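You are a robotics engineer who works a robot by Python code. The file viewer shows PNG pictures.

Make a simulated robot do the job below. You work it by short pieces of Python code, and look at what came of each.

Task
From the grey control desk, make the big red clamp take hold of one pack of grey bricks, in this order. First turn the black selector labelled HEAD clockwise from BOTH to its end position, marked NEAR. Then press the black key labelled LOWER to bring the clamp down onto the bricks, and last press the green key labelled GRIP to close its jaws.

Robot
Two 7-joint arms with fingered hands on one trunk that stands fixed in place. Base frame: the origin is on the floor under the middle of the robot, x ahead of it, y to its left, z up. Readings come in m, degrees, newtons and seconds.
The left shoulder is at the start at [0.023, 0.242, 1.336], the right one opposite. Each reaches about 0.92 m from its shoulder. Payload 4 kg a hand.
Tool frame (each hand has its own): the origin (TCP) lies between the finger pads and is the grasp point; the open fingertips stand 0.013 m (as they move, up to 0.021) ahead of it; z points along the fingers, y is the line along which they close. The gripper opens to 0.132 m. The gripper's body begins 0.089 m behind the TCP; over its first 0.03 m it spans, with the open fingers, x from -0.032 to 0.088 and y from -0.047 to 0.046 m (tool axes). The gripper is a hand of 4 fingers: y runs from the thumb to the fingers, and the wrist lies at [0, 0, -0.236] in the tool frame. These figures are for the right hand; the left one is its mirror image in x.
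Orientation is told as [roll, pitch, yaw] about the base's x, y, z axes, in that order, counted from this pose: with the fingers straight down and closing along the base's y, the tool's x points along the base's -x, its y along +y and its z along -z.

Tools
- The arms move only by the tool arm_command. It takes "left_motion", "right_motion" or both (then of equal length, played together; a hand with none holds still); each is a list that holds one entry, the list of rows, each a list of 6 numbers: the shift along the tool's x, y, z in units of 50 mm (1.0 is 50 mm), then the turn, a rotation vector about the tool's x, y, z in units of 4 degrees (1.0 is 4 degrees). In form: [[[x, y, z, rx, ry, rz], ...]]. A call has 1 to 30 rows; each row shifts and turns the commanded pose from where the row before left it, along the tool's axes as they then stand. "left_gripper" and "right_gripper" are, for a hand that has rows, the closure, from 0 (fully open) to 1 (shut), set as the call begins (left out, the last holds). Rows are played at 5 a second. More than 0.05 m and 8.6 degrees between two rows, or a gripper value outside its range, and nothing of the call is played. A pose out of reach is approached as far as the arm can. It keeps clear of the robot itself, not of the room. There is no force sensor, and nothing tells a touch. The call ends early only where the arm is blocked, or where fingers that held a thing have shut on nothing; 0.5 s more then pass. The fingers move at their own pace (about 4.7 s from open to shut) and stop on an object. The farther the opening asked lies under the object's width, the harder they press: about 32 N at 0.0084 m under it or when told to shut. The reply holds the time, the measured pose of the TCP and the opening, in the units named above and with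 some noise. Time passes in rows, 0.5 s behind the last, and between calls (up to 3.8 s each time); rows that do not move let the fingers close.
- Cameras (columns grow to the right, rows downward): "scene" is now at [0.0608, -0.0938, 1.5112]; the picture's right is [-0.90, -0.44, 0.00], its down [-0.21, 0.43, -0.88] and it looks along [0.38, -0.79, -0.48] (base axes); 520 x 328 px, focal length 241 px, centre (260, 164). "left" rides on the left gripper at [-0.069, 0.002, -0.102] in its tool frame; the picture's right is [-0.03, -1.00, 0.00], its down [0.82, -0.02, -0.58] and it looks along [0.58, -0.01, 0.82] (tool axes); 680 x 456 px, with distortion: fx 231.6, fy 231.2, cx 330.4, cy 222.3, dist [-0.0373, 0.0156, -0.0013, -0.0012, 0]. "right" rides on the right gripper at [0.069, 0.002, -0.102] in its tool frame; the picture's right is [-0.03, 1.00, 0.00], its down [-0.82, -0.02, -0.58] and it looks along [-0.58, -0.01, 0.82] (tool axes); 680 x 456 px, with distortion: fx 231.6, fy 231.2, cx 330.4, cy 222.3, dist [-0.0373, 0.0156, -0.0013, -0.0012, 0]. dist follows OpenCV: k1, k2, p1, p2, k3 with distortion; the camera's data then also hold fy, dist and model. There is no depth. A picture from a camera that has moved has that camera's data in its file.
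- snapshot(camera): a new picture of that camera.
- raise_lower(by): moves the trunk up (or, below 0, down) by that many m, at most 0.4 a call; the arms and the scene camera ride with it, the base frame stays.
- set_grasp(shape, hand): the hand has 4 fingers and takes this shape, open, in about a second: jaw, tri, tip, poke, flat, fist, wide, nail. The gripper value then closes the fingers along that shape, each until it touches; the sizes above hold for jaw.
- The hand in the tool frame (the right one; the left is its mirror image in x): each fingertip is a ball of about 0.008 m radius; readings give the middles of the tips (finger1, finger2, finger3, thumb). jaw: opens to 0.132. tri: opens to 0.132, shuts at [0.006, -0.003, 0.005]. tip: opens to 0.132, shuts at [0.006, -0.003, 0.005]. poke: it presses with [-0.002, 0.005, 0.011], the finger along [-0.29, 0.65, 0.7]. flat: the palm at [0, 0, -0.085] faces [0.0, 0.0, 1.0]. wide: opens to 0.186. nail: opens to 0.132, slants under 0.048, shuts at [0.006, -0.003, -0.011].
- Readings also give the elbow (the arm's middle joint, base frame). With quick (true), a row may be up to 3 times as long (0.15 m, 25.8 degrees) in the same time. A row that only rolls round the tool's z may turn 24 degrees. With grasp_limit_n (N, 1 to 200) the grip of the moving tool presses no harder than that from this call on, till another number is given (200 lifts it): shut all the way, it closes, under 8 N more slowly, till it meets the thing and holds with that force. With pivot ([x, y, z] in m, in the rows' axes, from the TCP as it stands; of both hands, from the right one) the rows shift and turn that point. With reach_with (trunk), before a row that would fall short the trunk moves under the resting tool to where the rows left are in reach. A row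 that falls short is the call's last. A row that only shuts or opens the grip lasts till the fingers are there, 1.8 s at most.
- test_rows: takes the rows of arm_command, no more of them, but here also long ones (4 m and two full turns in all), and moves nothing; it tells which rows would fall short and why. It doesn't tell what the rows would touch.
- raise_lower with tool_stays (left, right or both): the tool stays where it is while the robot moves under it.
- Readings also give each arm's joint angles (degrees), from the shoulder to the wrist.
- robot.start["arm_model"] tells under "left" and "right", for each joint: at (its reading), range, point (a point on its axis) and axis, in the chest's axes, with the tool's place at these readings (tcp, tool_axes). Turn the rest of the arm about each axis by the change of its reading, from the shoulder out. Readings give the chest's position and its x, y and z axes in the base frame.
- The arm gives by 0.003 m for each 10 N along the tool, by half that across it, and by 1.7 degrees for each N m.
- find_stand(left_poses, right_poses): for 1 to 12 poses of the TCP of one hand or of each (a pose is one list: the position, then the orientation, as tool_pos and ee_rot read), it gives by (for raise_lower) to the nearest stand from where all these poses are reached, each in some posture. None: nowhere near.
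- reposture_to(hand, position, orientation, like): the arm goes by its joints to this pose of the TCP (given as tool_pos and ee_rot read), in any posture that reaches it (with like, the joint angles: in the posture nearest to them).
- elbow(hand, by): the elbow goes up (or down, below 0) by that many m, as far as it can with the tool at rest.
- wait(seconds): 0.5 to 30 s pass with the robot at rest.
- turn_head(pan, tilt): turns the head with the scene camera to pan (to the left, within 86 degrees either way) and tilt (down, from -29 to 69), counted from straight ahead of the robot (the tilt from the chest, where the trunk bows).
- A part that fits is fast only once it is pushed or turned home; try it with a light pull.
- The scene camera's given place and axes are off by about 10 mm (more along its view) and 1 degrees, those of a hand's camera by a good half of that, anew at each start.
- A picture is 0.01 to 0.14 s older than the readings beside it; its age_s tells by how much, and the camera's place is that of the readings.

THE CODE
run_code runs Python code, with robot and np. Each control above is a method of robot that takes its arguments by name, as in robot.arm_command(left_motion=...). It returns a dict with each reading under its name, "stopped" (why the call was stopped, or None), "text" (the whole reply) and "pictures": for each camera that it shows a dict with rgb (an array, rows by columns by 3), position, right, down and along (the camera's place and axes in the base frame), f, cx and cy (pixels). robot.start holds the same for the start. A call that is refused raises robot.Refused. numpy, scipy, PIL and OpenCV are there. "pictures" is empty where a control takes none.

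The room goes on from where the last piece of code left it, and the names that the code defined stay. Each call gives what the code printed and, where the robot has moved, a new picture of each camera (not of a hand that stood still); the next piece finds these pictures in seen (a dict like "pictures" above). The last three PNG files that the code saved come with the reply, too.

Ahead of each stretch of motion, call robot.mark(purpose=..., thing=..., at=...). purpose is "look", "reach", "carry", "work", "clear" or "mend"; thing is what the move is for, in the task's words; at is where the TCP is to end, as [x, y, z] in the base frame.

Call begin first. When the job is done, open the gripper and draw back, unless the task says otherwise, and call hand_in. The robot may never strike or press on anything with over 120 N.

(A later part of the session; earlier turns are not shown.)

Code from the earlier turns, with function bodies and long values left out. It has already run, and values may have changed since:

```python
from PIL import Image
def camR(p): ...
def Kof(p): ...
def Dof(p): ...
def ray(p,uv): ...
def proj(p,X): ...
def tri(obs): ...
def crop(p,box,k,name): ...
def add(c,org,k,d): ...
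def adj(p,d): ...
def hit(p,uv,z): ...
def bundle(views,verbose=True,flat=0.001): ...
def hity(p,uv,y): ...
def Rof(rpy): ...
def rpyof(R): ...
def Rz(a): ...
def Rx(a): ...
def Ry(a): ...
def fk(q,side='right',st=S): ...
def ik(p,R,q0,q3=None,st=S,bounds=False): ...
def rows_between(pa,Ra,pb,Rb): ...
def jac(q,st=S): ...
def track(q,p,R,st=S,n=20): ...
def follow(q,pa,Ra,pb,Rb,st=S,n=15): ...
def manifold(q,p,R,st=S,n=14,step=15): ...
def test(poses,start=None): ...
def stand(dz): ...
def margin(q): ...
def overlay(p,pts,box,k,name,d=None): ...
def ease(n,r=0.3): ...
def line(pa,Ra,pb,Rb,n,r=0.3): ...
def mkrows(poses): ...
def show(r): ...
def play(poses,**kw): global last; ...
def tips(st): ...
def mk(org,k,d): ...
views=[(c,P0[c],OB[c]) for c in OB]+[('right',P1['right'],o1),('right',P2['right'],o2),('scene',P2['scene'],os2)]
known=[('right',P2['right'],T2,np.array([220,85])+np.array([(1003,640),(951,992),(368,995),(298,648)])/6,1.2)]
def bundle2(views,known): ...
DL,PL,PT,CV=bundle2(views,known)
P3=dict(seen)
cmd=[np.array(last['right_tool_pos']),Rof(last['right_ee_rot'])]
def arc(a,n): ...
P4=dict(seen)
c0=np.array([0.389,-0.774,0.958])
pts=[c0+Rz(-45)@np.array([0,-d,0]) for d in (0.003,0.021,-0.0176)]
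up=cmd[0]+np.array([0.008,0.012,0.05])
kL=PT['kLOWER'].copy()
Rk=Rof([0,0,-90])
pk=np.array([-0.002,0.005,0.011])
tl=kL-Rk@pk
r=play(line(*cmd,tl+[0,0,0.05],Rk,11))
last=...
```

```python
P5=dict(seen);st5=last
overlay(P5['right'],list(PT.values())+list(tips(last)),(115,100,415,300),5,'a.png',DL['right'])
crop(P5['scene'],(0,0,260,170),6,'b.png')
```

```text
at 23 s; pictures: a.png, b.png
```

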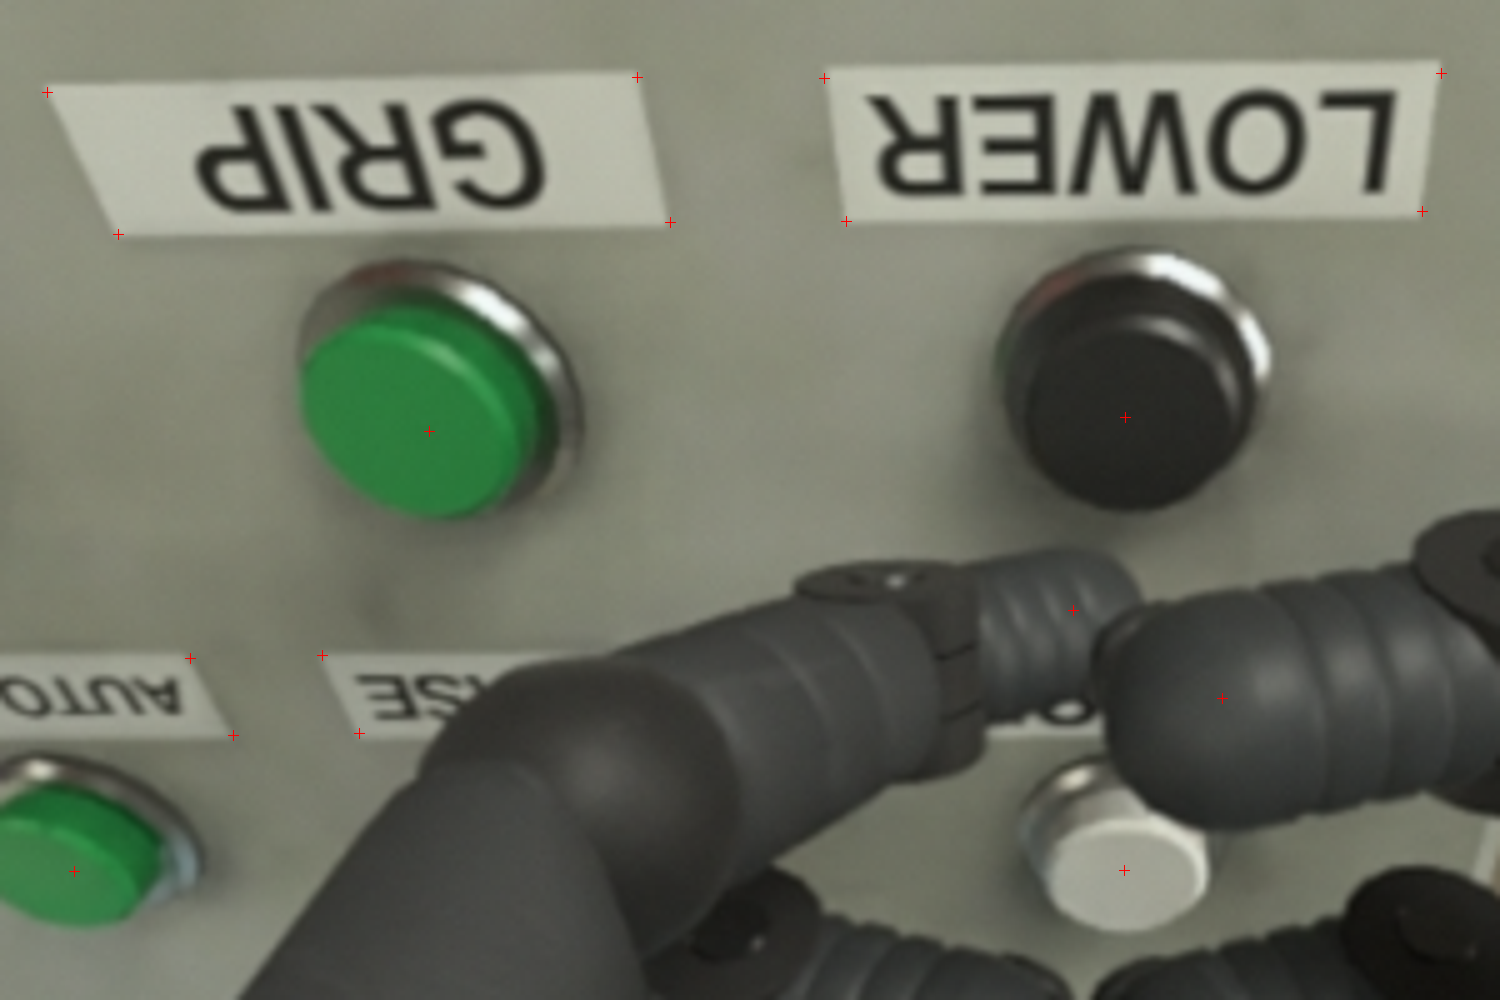

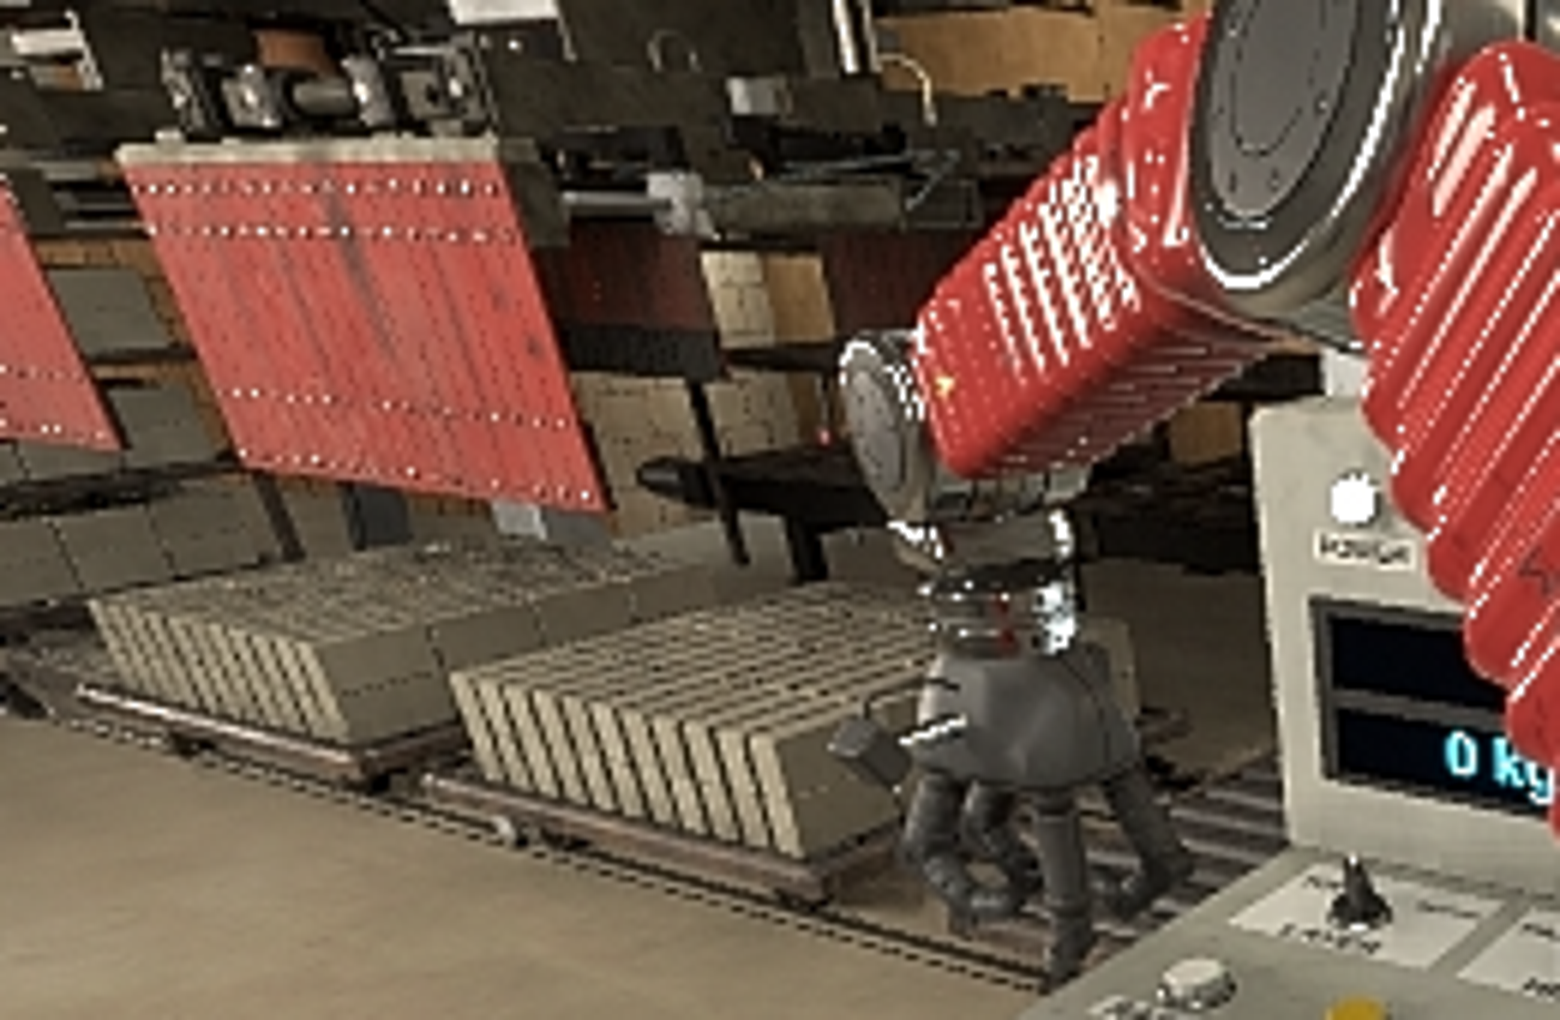

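```python
o5=mk((115,100),5,dict(GRIP=dict(BR=(46,86),BL=(636,70),TR=(118,238),TL=(671,227)),LOWER=dict(BR=(824,68),BL=(1442,60),TR=(847,224),TL=(1421,217)),kGRIP=(410,427),kLOWER=(1128,421),kRAISE=(1127,876),kAUTO=(55,878)))
o3=mk((175,105),5,dict(HEAD=dict(BR=(49,105),BL=(1473,74)),bHo=(766,780),bHi=(762,668)))
views2=views+[('right',P5['right'],o5),('right',P3['right'],o3)]
DL,PL,PT,CV=bundle2(views2,known)
print(PT['kLOWER'],PT['kGRIP'])
for n in ('kGRIP','kLOWER','kAUTO','kRAISE'):
    print(n,tri([(CV[j],v[2][n]) for j,v in enumerate(views2) if n in v[2] and v[0]!='scene']))
```

```text
rms 0.6673021072737091
scene [ 0.0027 -0.0065  0.0086] [ 0.2916  0.3535 -0.0942]
right [ 0.0002 -0.0056  0.0065] [ 0.5382 -0.0598 -0.7276]
left [0.0027 0.0026 0.0003] [-0.5603 -0.046  -0.1781]
plane [0.9238 0.0108 0.0344] [0.001  0.0003 0.0004] pt sd [0.0006 0.0008]
[ 0.5782 -0.5594  0.9345] [ 0.4738 -0.5594  0.9345]
kGRIP (array([ 0.4739, -0.5597,  0.9338]), [0.0006149444342454323, 0.0012110202023973957, 0.000773251037062773])
kLOWER (array([ 0.5784, -0.5604,  0.9313]), [0.0004941465651055823, 0.0004941465651055071])
kAUTO (array([ 0.3695, -0.6548,  0.9343]), [0.0010849453061147522, 0.0012593846515442796, 0.0007419712461396877, 0.0006978137031021157])
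kRAISE (array([ 0.5793, -0.6561,  0.9325]), [0.00028800869798366205, 0.0002880086979838886])
at 23 s; pictures: none, as the robot has not moved
```

```python
tip=np.array([0.001,-0.0006,0.013])
kL=PT['kLOWER'].copy();kG=PT['kGRIP'].copy()
tl=kL-Rk@tip
robot.mark(purpose="work",thing="black key labelled LOWER",at=[float(v) for v in (tl-[0,0,.006]).round(4)])
p0=cmd[0].copy()
ps=[]
for dz,s in zip((0.044,0.033,0.021,0.011,0.005,0.001,-0.002,-0.0045,-0.006),(.2,.55,.85,1,1,1,1,1,1)):
    p=p0+(tl-p0)*s;p[2]=tl[2]+dz;ps.append((p,Rk))
r=play(ps);print(tips(last))
```

```text
stopped None
clock 25.3
right_tool_pos [0.578, -0.5575, 0.9447]
right_ee_rot [0.1, -0.1, -89.8]
right_finger_gap 0.0
right_fingertips [[0.018, 0.0104, -0.0333], [-0.018, 0.0107, -0.0327], [-0.0179, -0.0107, -0.0325], [0.0003, 0.0013, 0.0051]]
right_joint angles [-44.9, 142.4, 3.6, 60.4, -28.3, 66.0, 163.4]
right_elbow [0.2832, -0.4578, 1.2875]
chest position [0.0264, 0.0003, 1.1348]
cmd [ 0.5788 -0.5604  0.9415] [  0.   0. -90.]
[[ 0.5883 -0.5394  0.978 ]
 [ 0.5887 -0.5754  0.9774]
 [ 0.5673 -0.5754  0.9772]
 [ 0.5793 -0.5572  0.9396]]
at 25 s; pictures: scene, right
```

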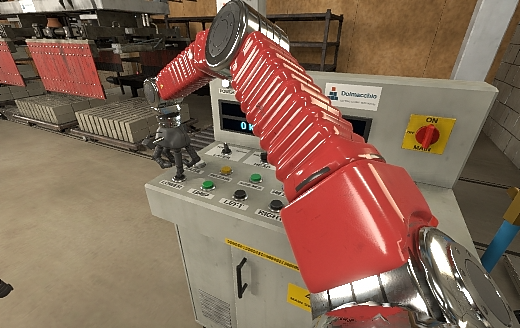

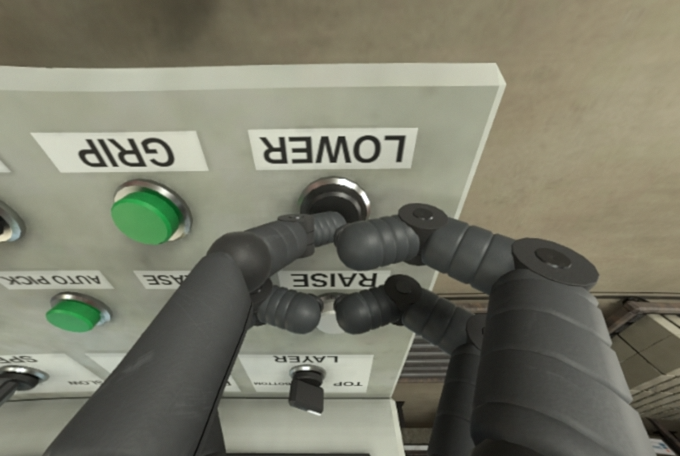

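```python
P6=dict(seen)
s=robot.snapshot(camera="scene");print(s['text'][:300])
a=crop(P6['scene'],(0,0,260,190),3,'t.png');b=crop(s['pictures']['scene'],(0,0,260,190),3,'t.png')
import os;os.remove('t.png')
Image.fromarray(np.hstack([np.array(a),np.array(b)])).save('a.png')
crop(P6['right'],(270,160,400,270),7,'b.png')
```

```text
taken
at 27 s; pictures: a.png, b.png
```

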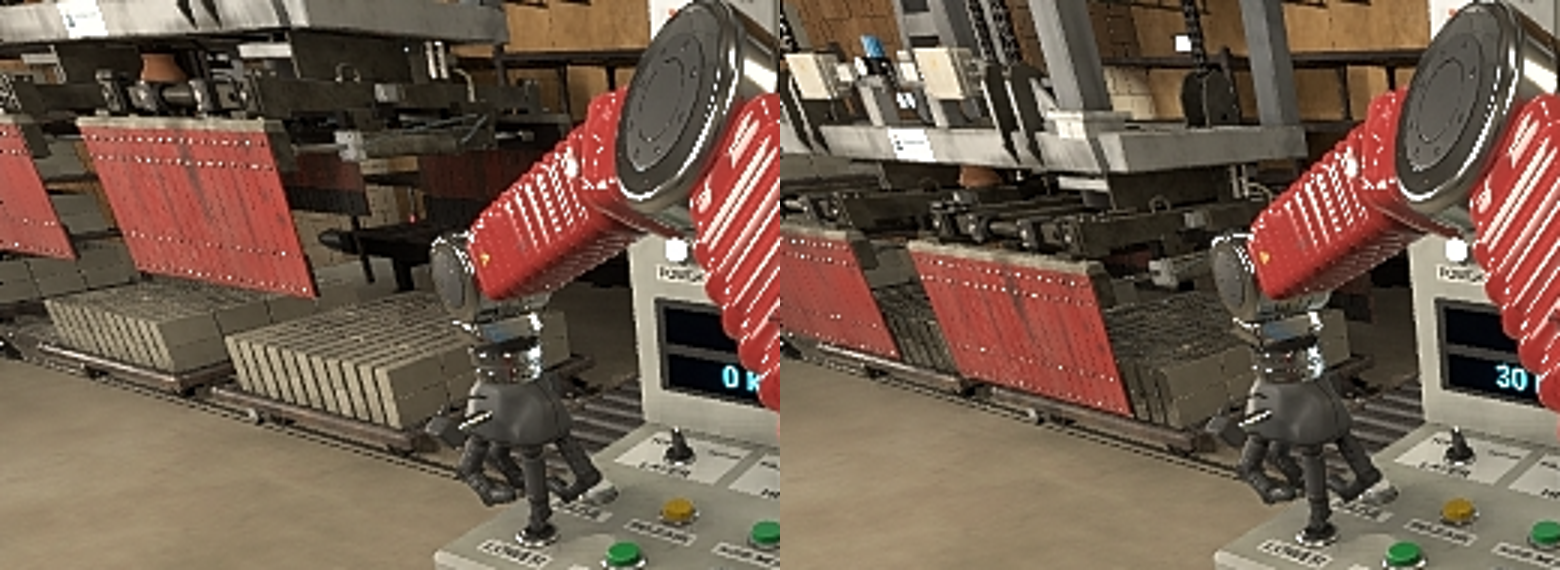

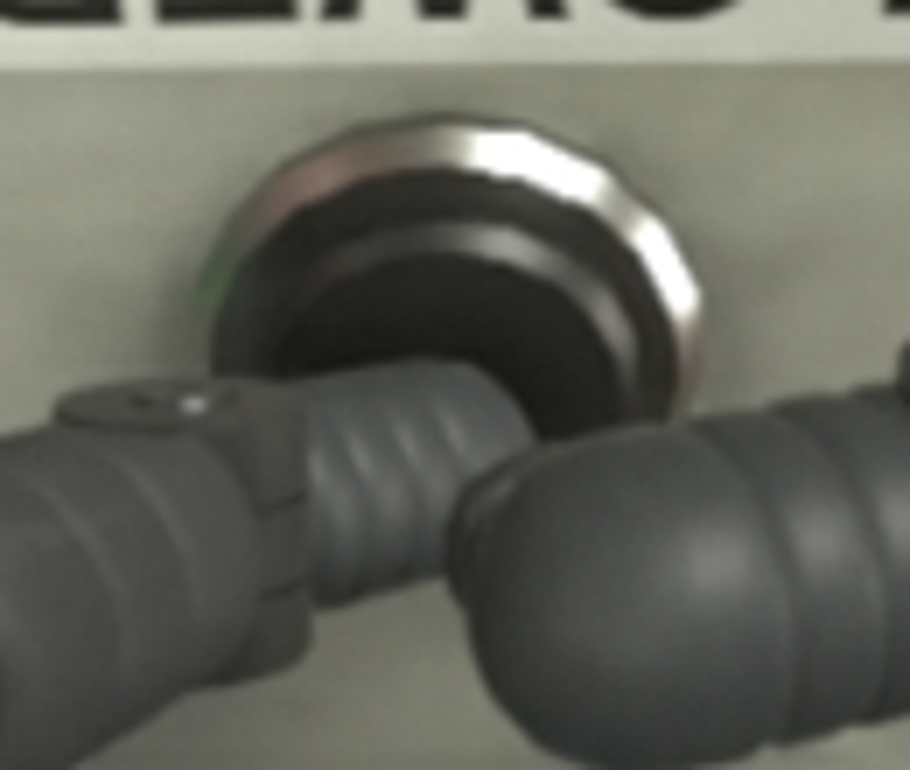

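```python
s2=robot.snapshot(camera="scene")
def redc(p):
    a=p['rgb'][40:150,25:135].astype(int);m=(a[...,0]>140)&(a[...,0]-a[...,1]>70)
    ys,xs=np.nonzero(m);return np.array([xs.mean(),ys.mean(),m.sum()])
ca,cb=redc(s['pictures']['scene']),redc(s2['pictures']['scene']);print(ca,cb)
tg=kG-Rk@tip+[0,-0.001,0]
if abs(ca[1]-cb[1])<0.5:
    robot.mark(purpose="reach",thing="green key labelled GRIP",at=[float(v) for v in tg.round(4)])
    p0=cmd[0].copy();ps=[]
    for dz,f in zip((0.001,0.014,0.027,0.035,0.036,0.032,0.027,0.024),(0,0.02,.15,.38,.63,.85,.97,1)):
        p=p0+(tg-p0)*f;p[2]=tg[2]+dz;ps.append((p,Rk))
    r=play(ps);print(tips(last))
```

```text
[  52.0857   69.1908 2065.    ] [  52.1335   69.1903 2060.    ]
stopped None
clock 29.3
right_tool_pos [0.4738, -0.5616, 0.9714]
right_ee_rot [0.1, -0.1, -89.8]
right_finger_gap 0.0
right_fingertips [[0.018, 0.0104, -0.0333], [-0.018, 0.0107, -0.0327], [-0.0179, -0.0107, -0.0325], [0.0001, 0.0002, 0.0055]]
right_joint angles [-20.3, 137.8, -10.4, 86.7, -36.5, 59.6, 168.3]
right_elbow [0.1873, -0.4847, 1.3522]
chest position [0.0267, -0.0001, 1.1351]
cmd [ 0.4744 -0.5614  0.9715] [  0.   0. -90.]
[[ 0.4841 -0.5435  1.0047]
 [ 0.4845 -0.5795  1.0041]
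 [ 0.4631 -0.5795  1.0039]
 [ 0.474  -0.5615  0.9659]]
at 29 s; pictures: scene, right
```

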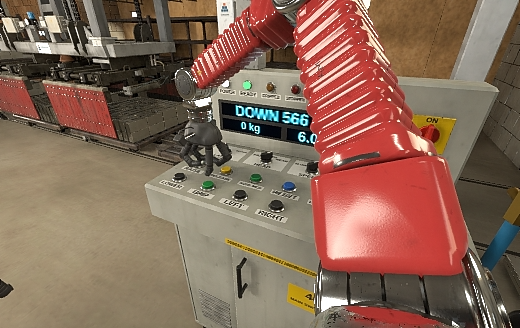

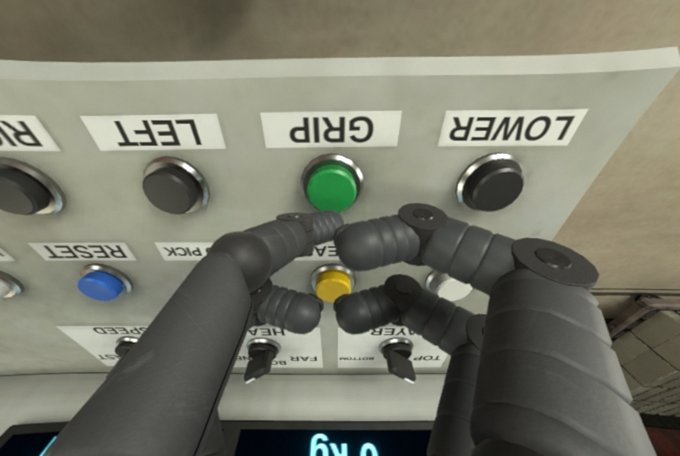

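```python
P7=dict(seen);cc=redc(P7['scene']);print(cc)
if abs(cc[1]-cb[1])<1.0:
    robot.mark(purpose="work",thing="green key labelled GRIP",at=[float(v) for v in (tg-[0,0,.006]).round(4)])
    r=play([(tg+[0,0,dz],Rk) for dz in (0.018,0.010,0.004,0.0,-0.0035,-0.006)]);print(tips(last))
```

```text
[  52.1207   69.1463 2071.    ]
stopped None
clock 30.7
right_tool_pos [0.4737, -0.5603, 0.9444]
right_ee_rot [0.1, -0.1, -89.8]
right_finger_gap 0.0
right_fingertips [[0.018, 0.0104, -0.0333], [-0.018, 0.0107, -0.0327], [-0.0179, -0.0107, -0.0325], [0.0002, 0.0, 0.0054]]
right_joint angles [-23.2, 137.2, -10.3, 87.6, -36.9, 56.0, 168.8]
right_elbow [0.197, -0.4892, 1.344]
chest position [0.0262, 0.0004, 1.1352]
cmd [ 0.4744 -0.5614  0.9415] [  0.   0. -90.]
[[ 0.484  -0.5422  0.9777]
 [ 0.4844 -0.5782  0.9771]
 [ 0.463  -0.5782  0.9769]
 [ 0.4737 -0.5601  0.939 ]]
at 31 s; pictures: scene, right
```

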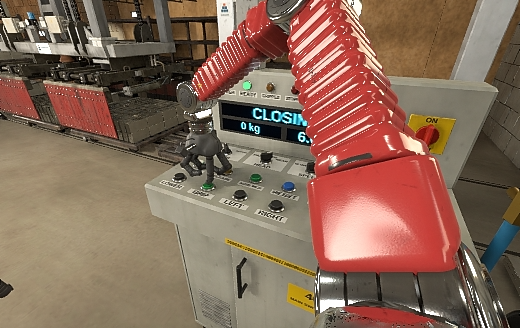

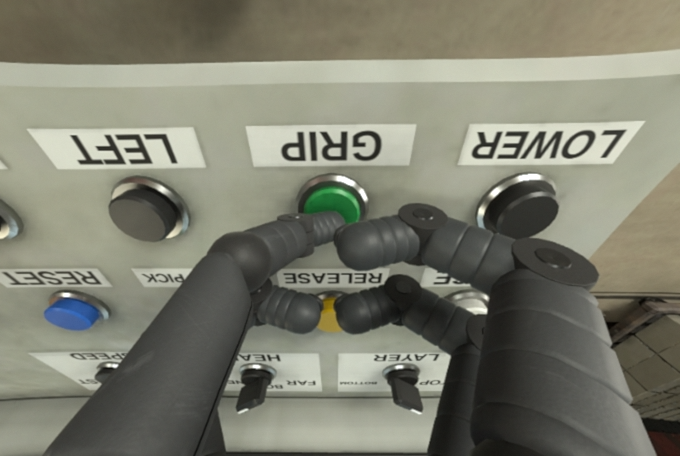

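```python
s3=robot.snapshot(camera="scene")
crop(s3['pictures']['scene'],(0,20,330,210),5,'a.png')
```

```text
at 33 s; pictures: a.png
```

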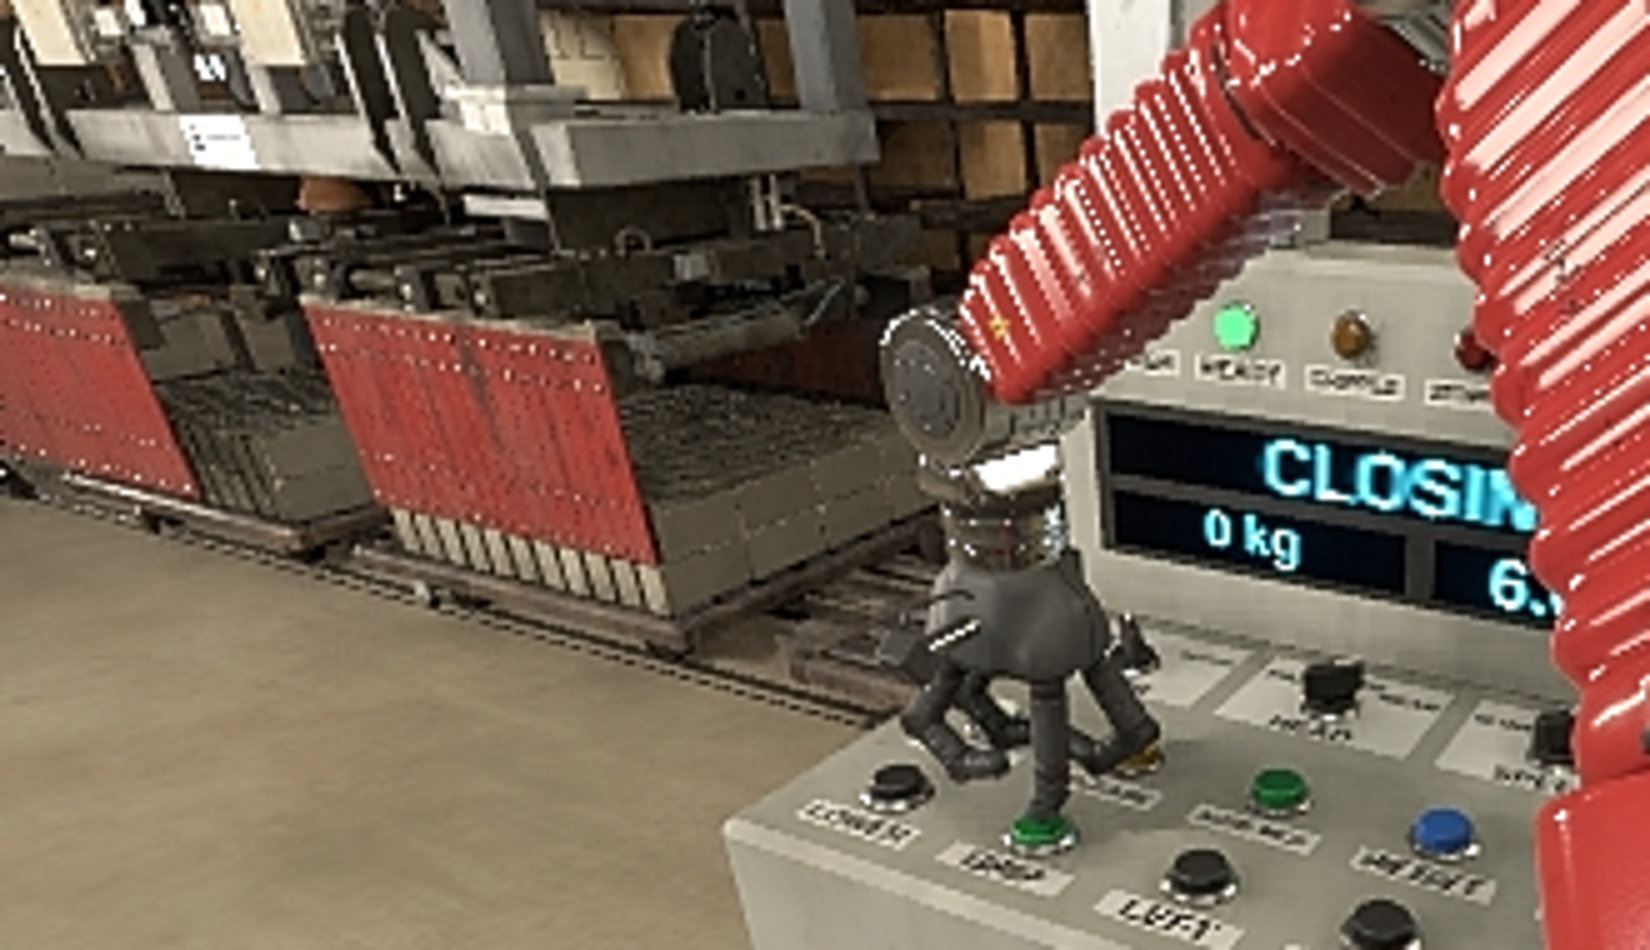

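```python
s4=robot.snapshot(camera="scene")
crop(s4['pictures']['scene'],(0,20,330,210),5,'a.png')
```

```text
at 33 s; pictures: a.png
```

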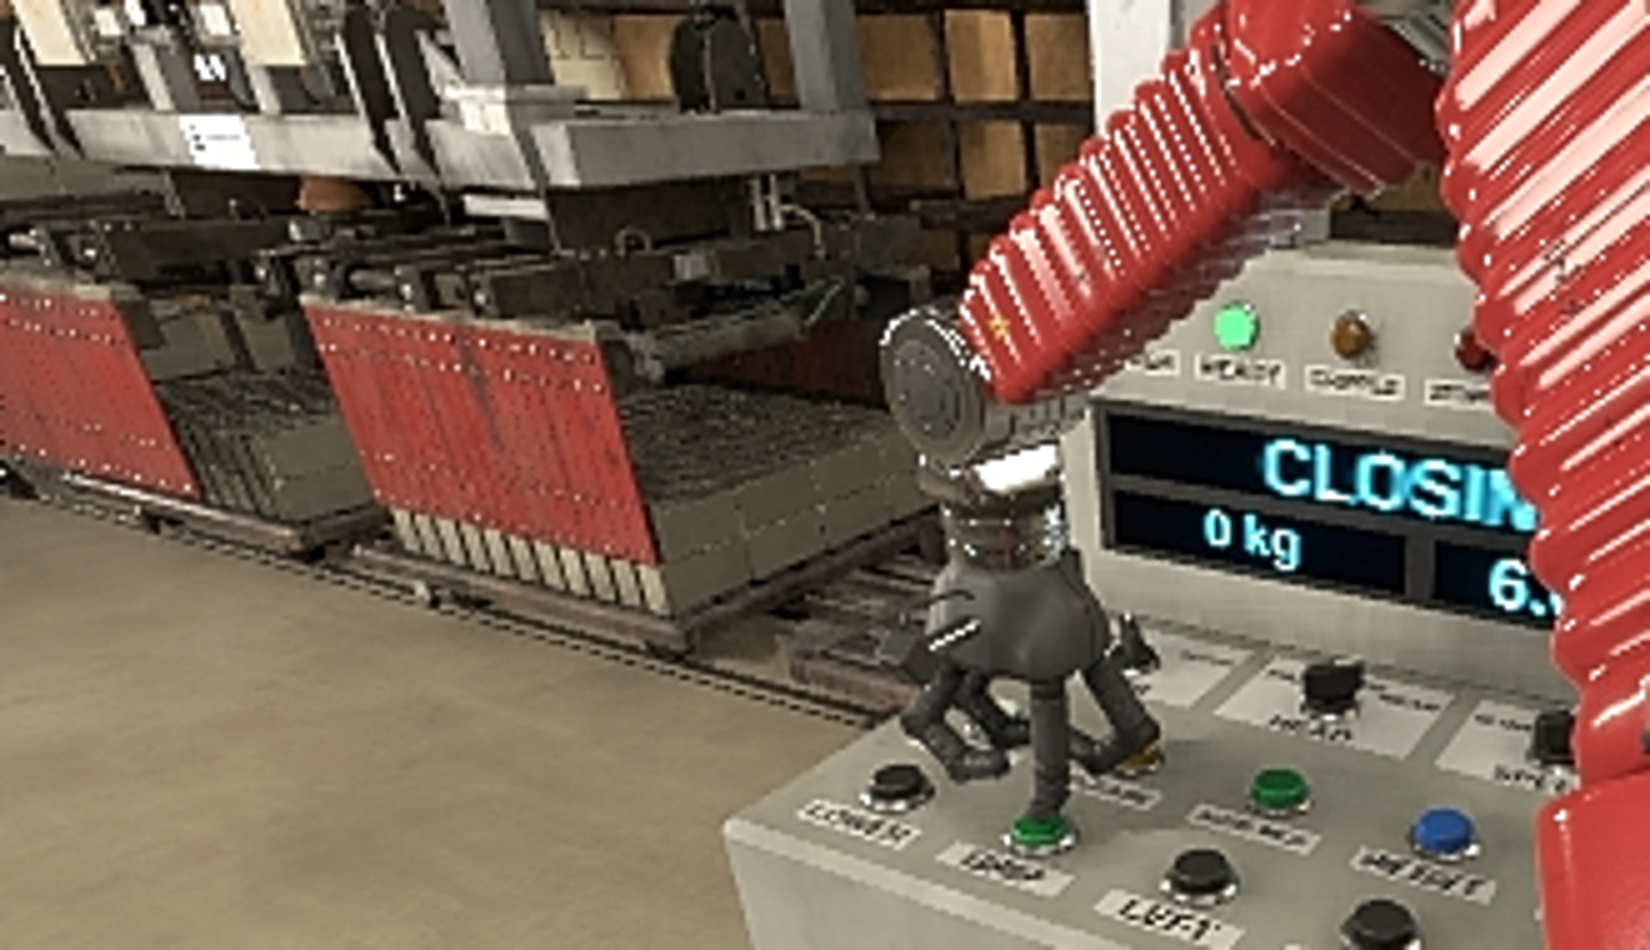

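```python
last=robot.wait(seconds=0.5)
s4=robot.snapshot(camera="scene")
crop(s4['pictures']['scene'],(0,20,330,210),4,'a.png')
```

```text
at 33 s; pictures: scene, a.png
```

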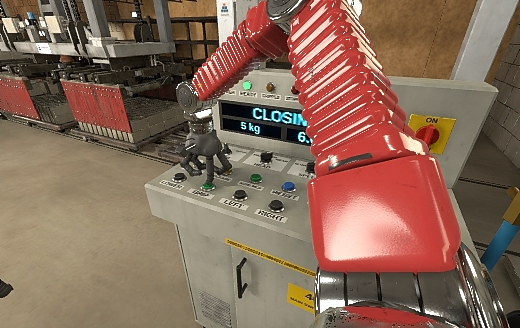

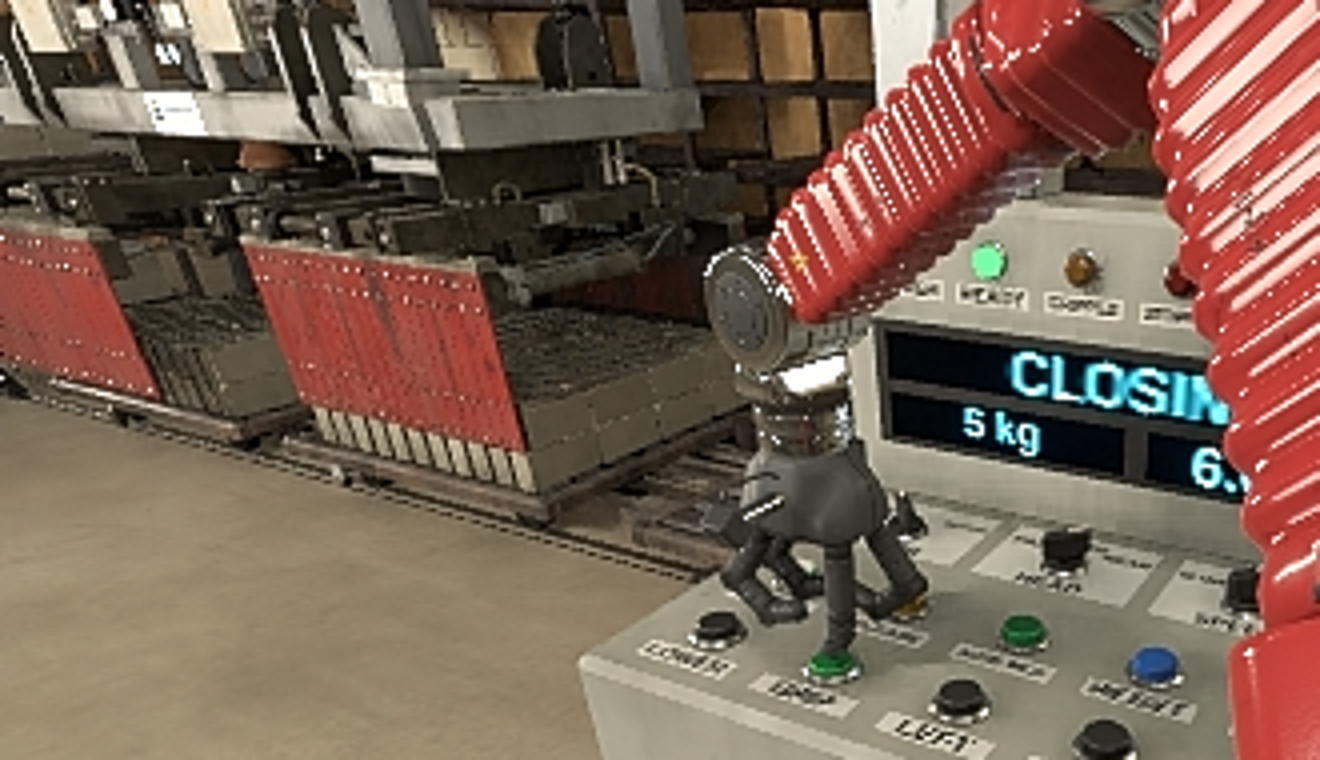

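```python
last=robot.wait(seconds=1.0)
```

```text
at 34 s; pictures: scene
```

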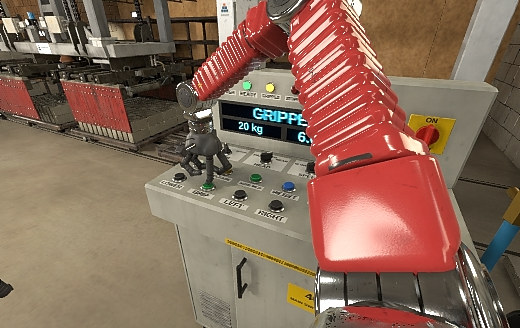

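```python
pe=np.array([0.43,-0.40,1.06]);Re=Rof([0,0,-50])
robot.mark(purpose="clear",thing="green key labelled GRIP",at=[float(v) for v in pe])
p0=cmd[0].copy();p1=p0+[0,0,0.10];ps=[]
for s_ in ease(11):
    p=(1-s_)**2*p0+2*s_*(1-s_)*p1+s_**2*pe
    ps.append((p,Rof([0,0,-90+40*s_**1.6])))
r=play(ps)
if r is not None:
    last=robot.set_grasp(shape="jaw",hand="right");show(last)
    s5=robot.snapshot(camera="scene");crop(s5['pictures']['scene'],(0,20,400,230),4,'a.png')
```

```text
stopped None
clock 36.8
right_tool_pos [0.4282, -0.3993, 1.0594]
right_ee_rot [-0.2, 0.0, -49.7]
right_finger_gap 0.0
right_fingertips [[0.018, 0.0104, -0.0333], [-0.018, 0.0107, -0.0327], [-0.0179, -0.0107, -0.0325], [0.0001, 0.0, 0.0059]]
right_joint angles [-4.2, 138.7, 5.4, 109.4, -45.1, 69.5, 157.5]
right_elbow [0.1234, -0.4726, 1.394]
chest position [0.0267, 0.0003, 1.1352]
cmd [ 0.43 -0.4   1.06] [  0.   0. -50.]
stopped None
clock 37.7
right_tool_pos [0.4281, -0.3997, 1.0592]
right_ee_rot [-0.1, 0.1, -49.7]
right_finger_gap 0.131
right_fingertips [[0.0179, 0.072, 0.0059], [-0.0181, 0.0722, 0.0058], [-0.018, -0.0714, 0.0056], [0.0179, -0.073, 0.0058]]
right_joint angles [-4.2, 138.6, 5.3, 109.4, -45.0, 69.5, 157.5]
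right_elbow [0.1243, -0.4729, 1.3909]
chest position [0.0266, 0.0001, 1.1352]
at 38 s; pictures: scene, right, a.png
```

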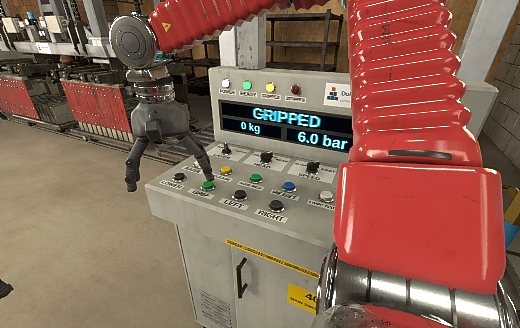

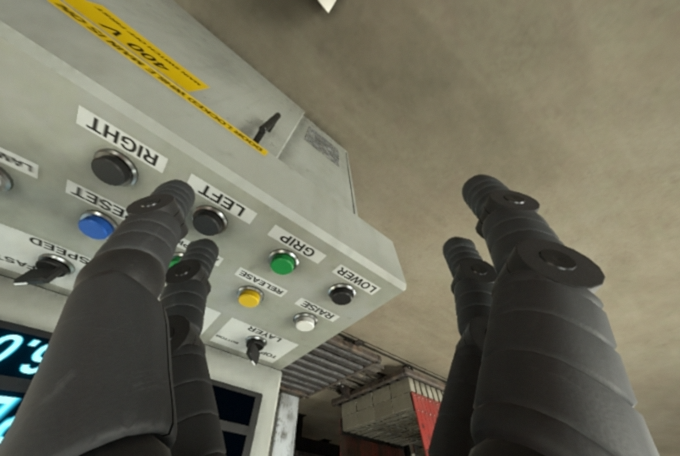

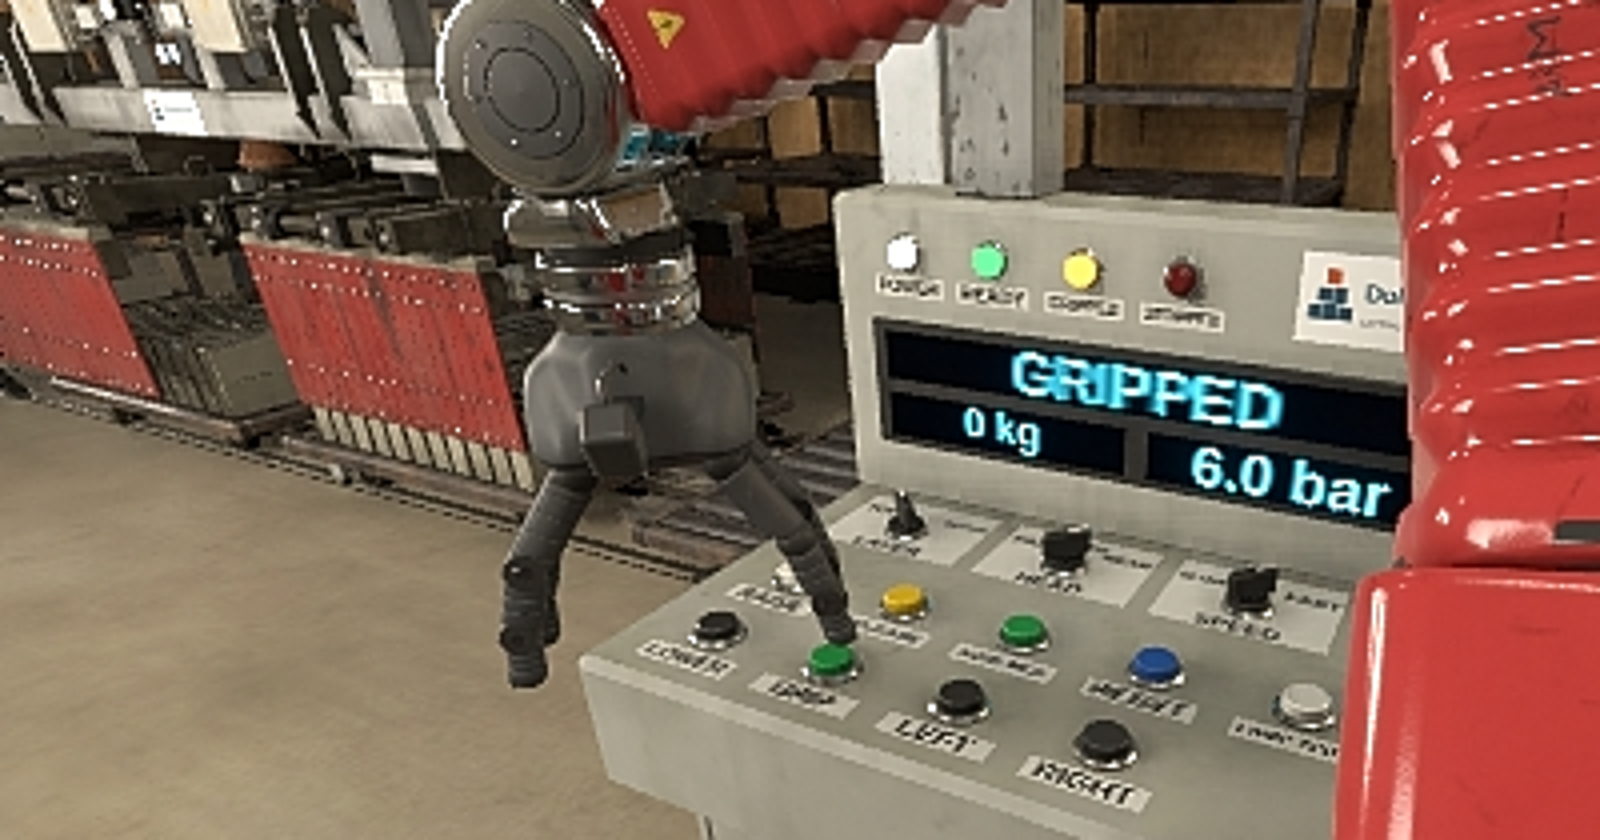

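Request:
hand_in()

```text
Handed in.
```

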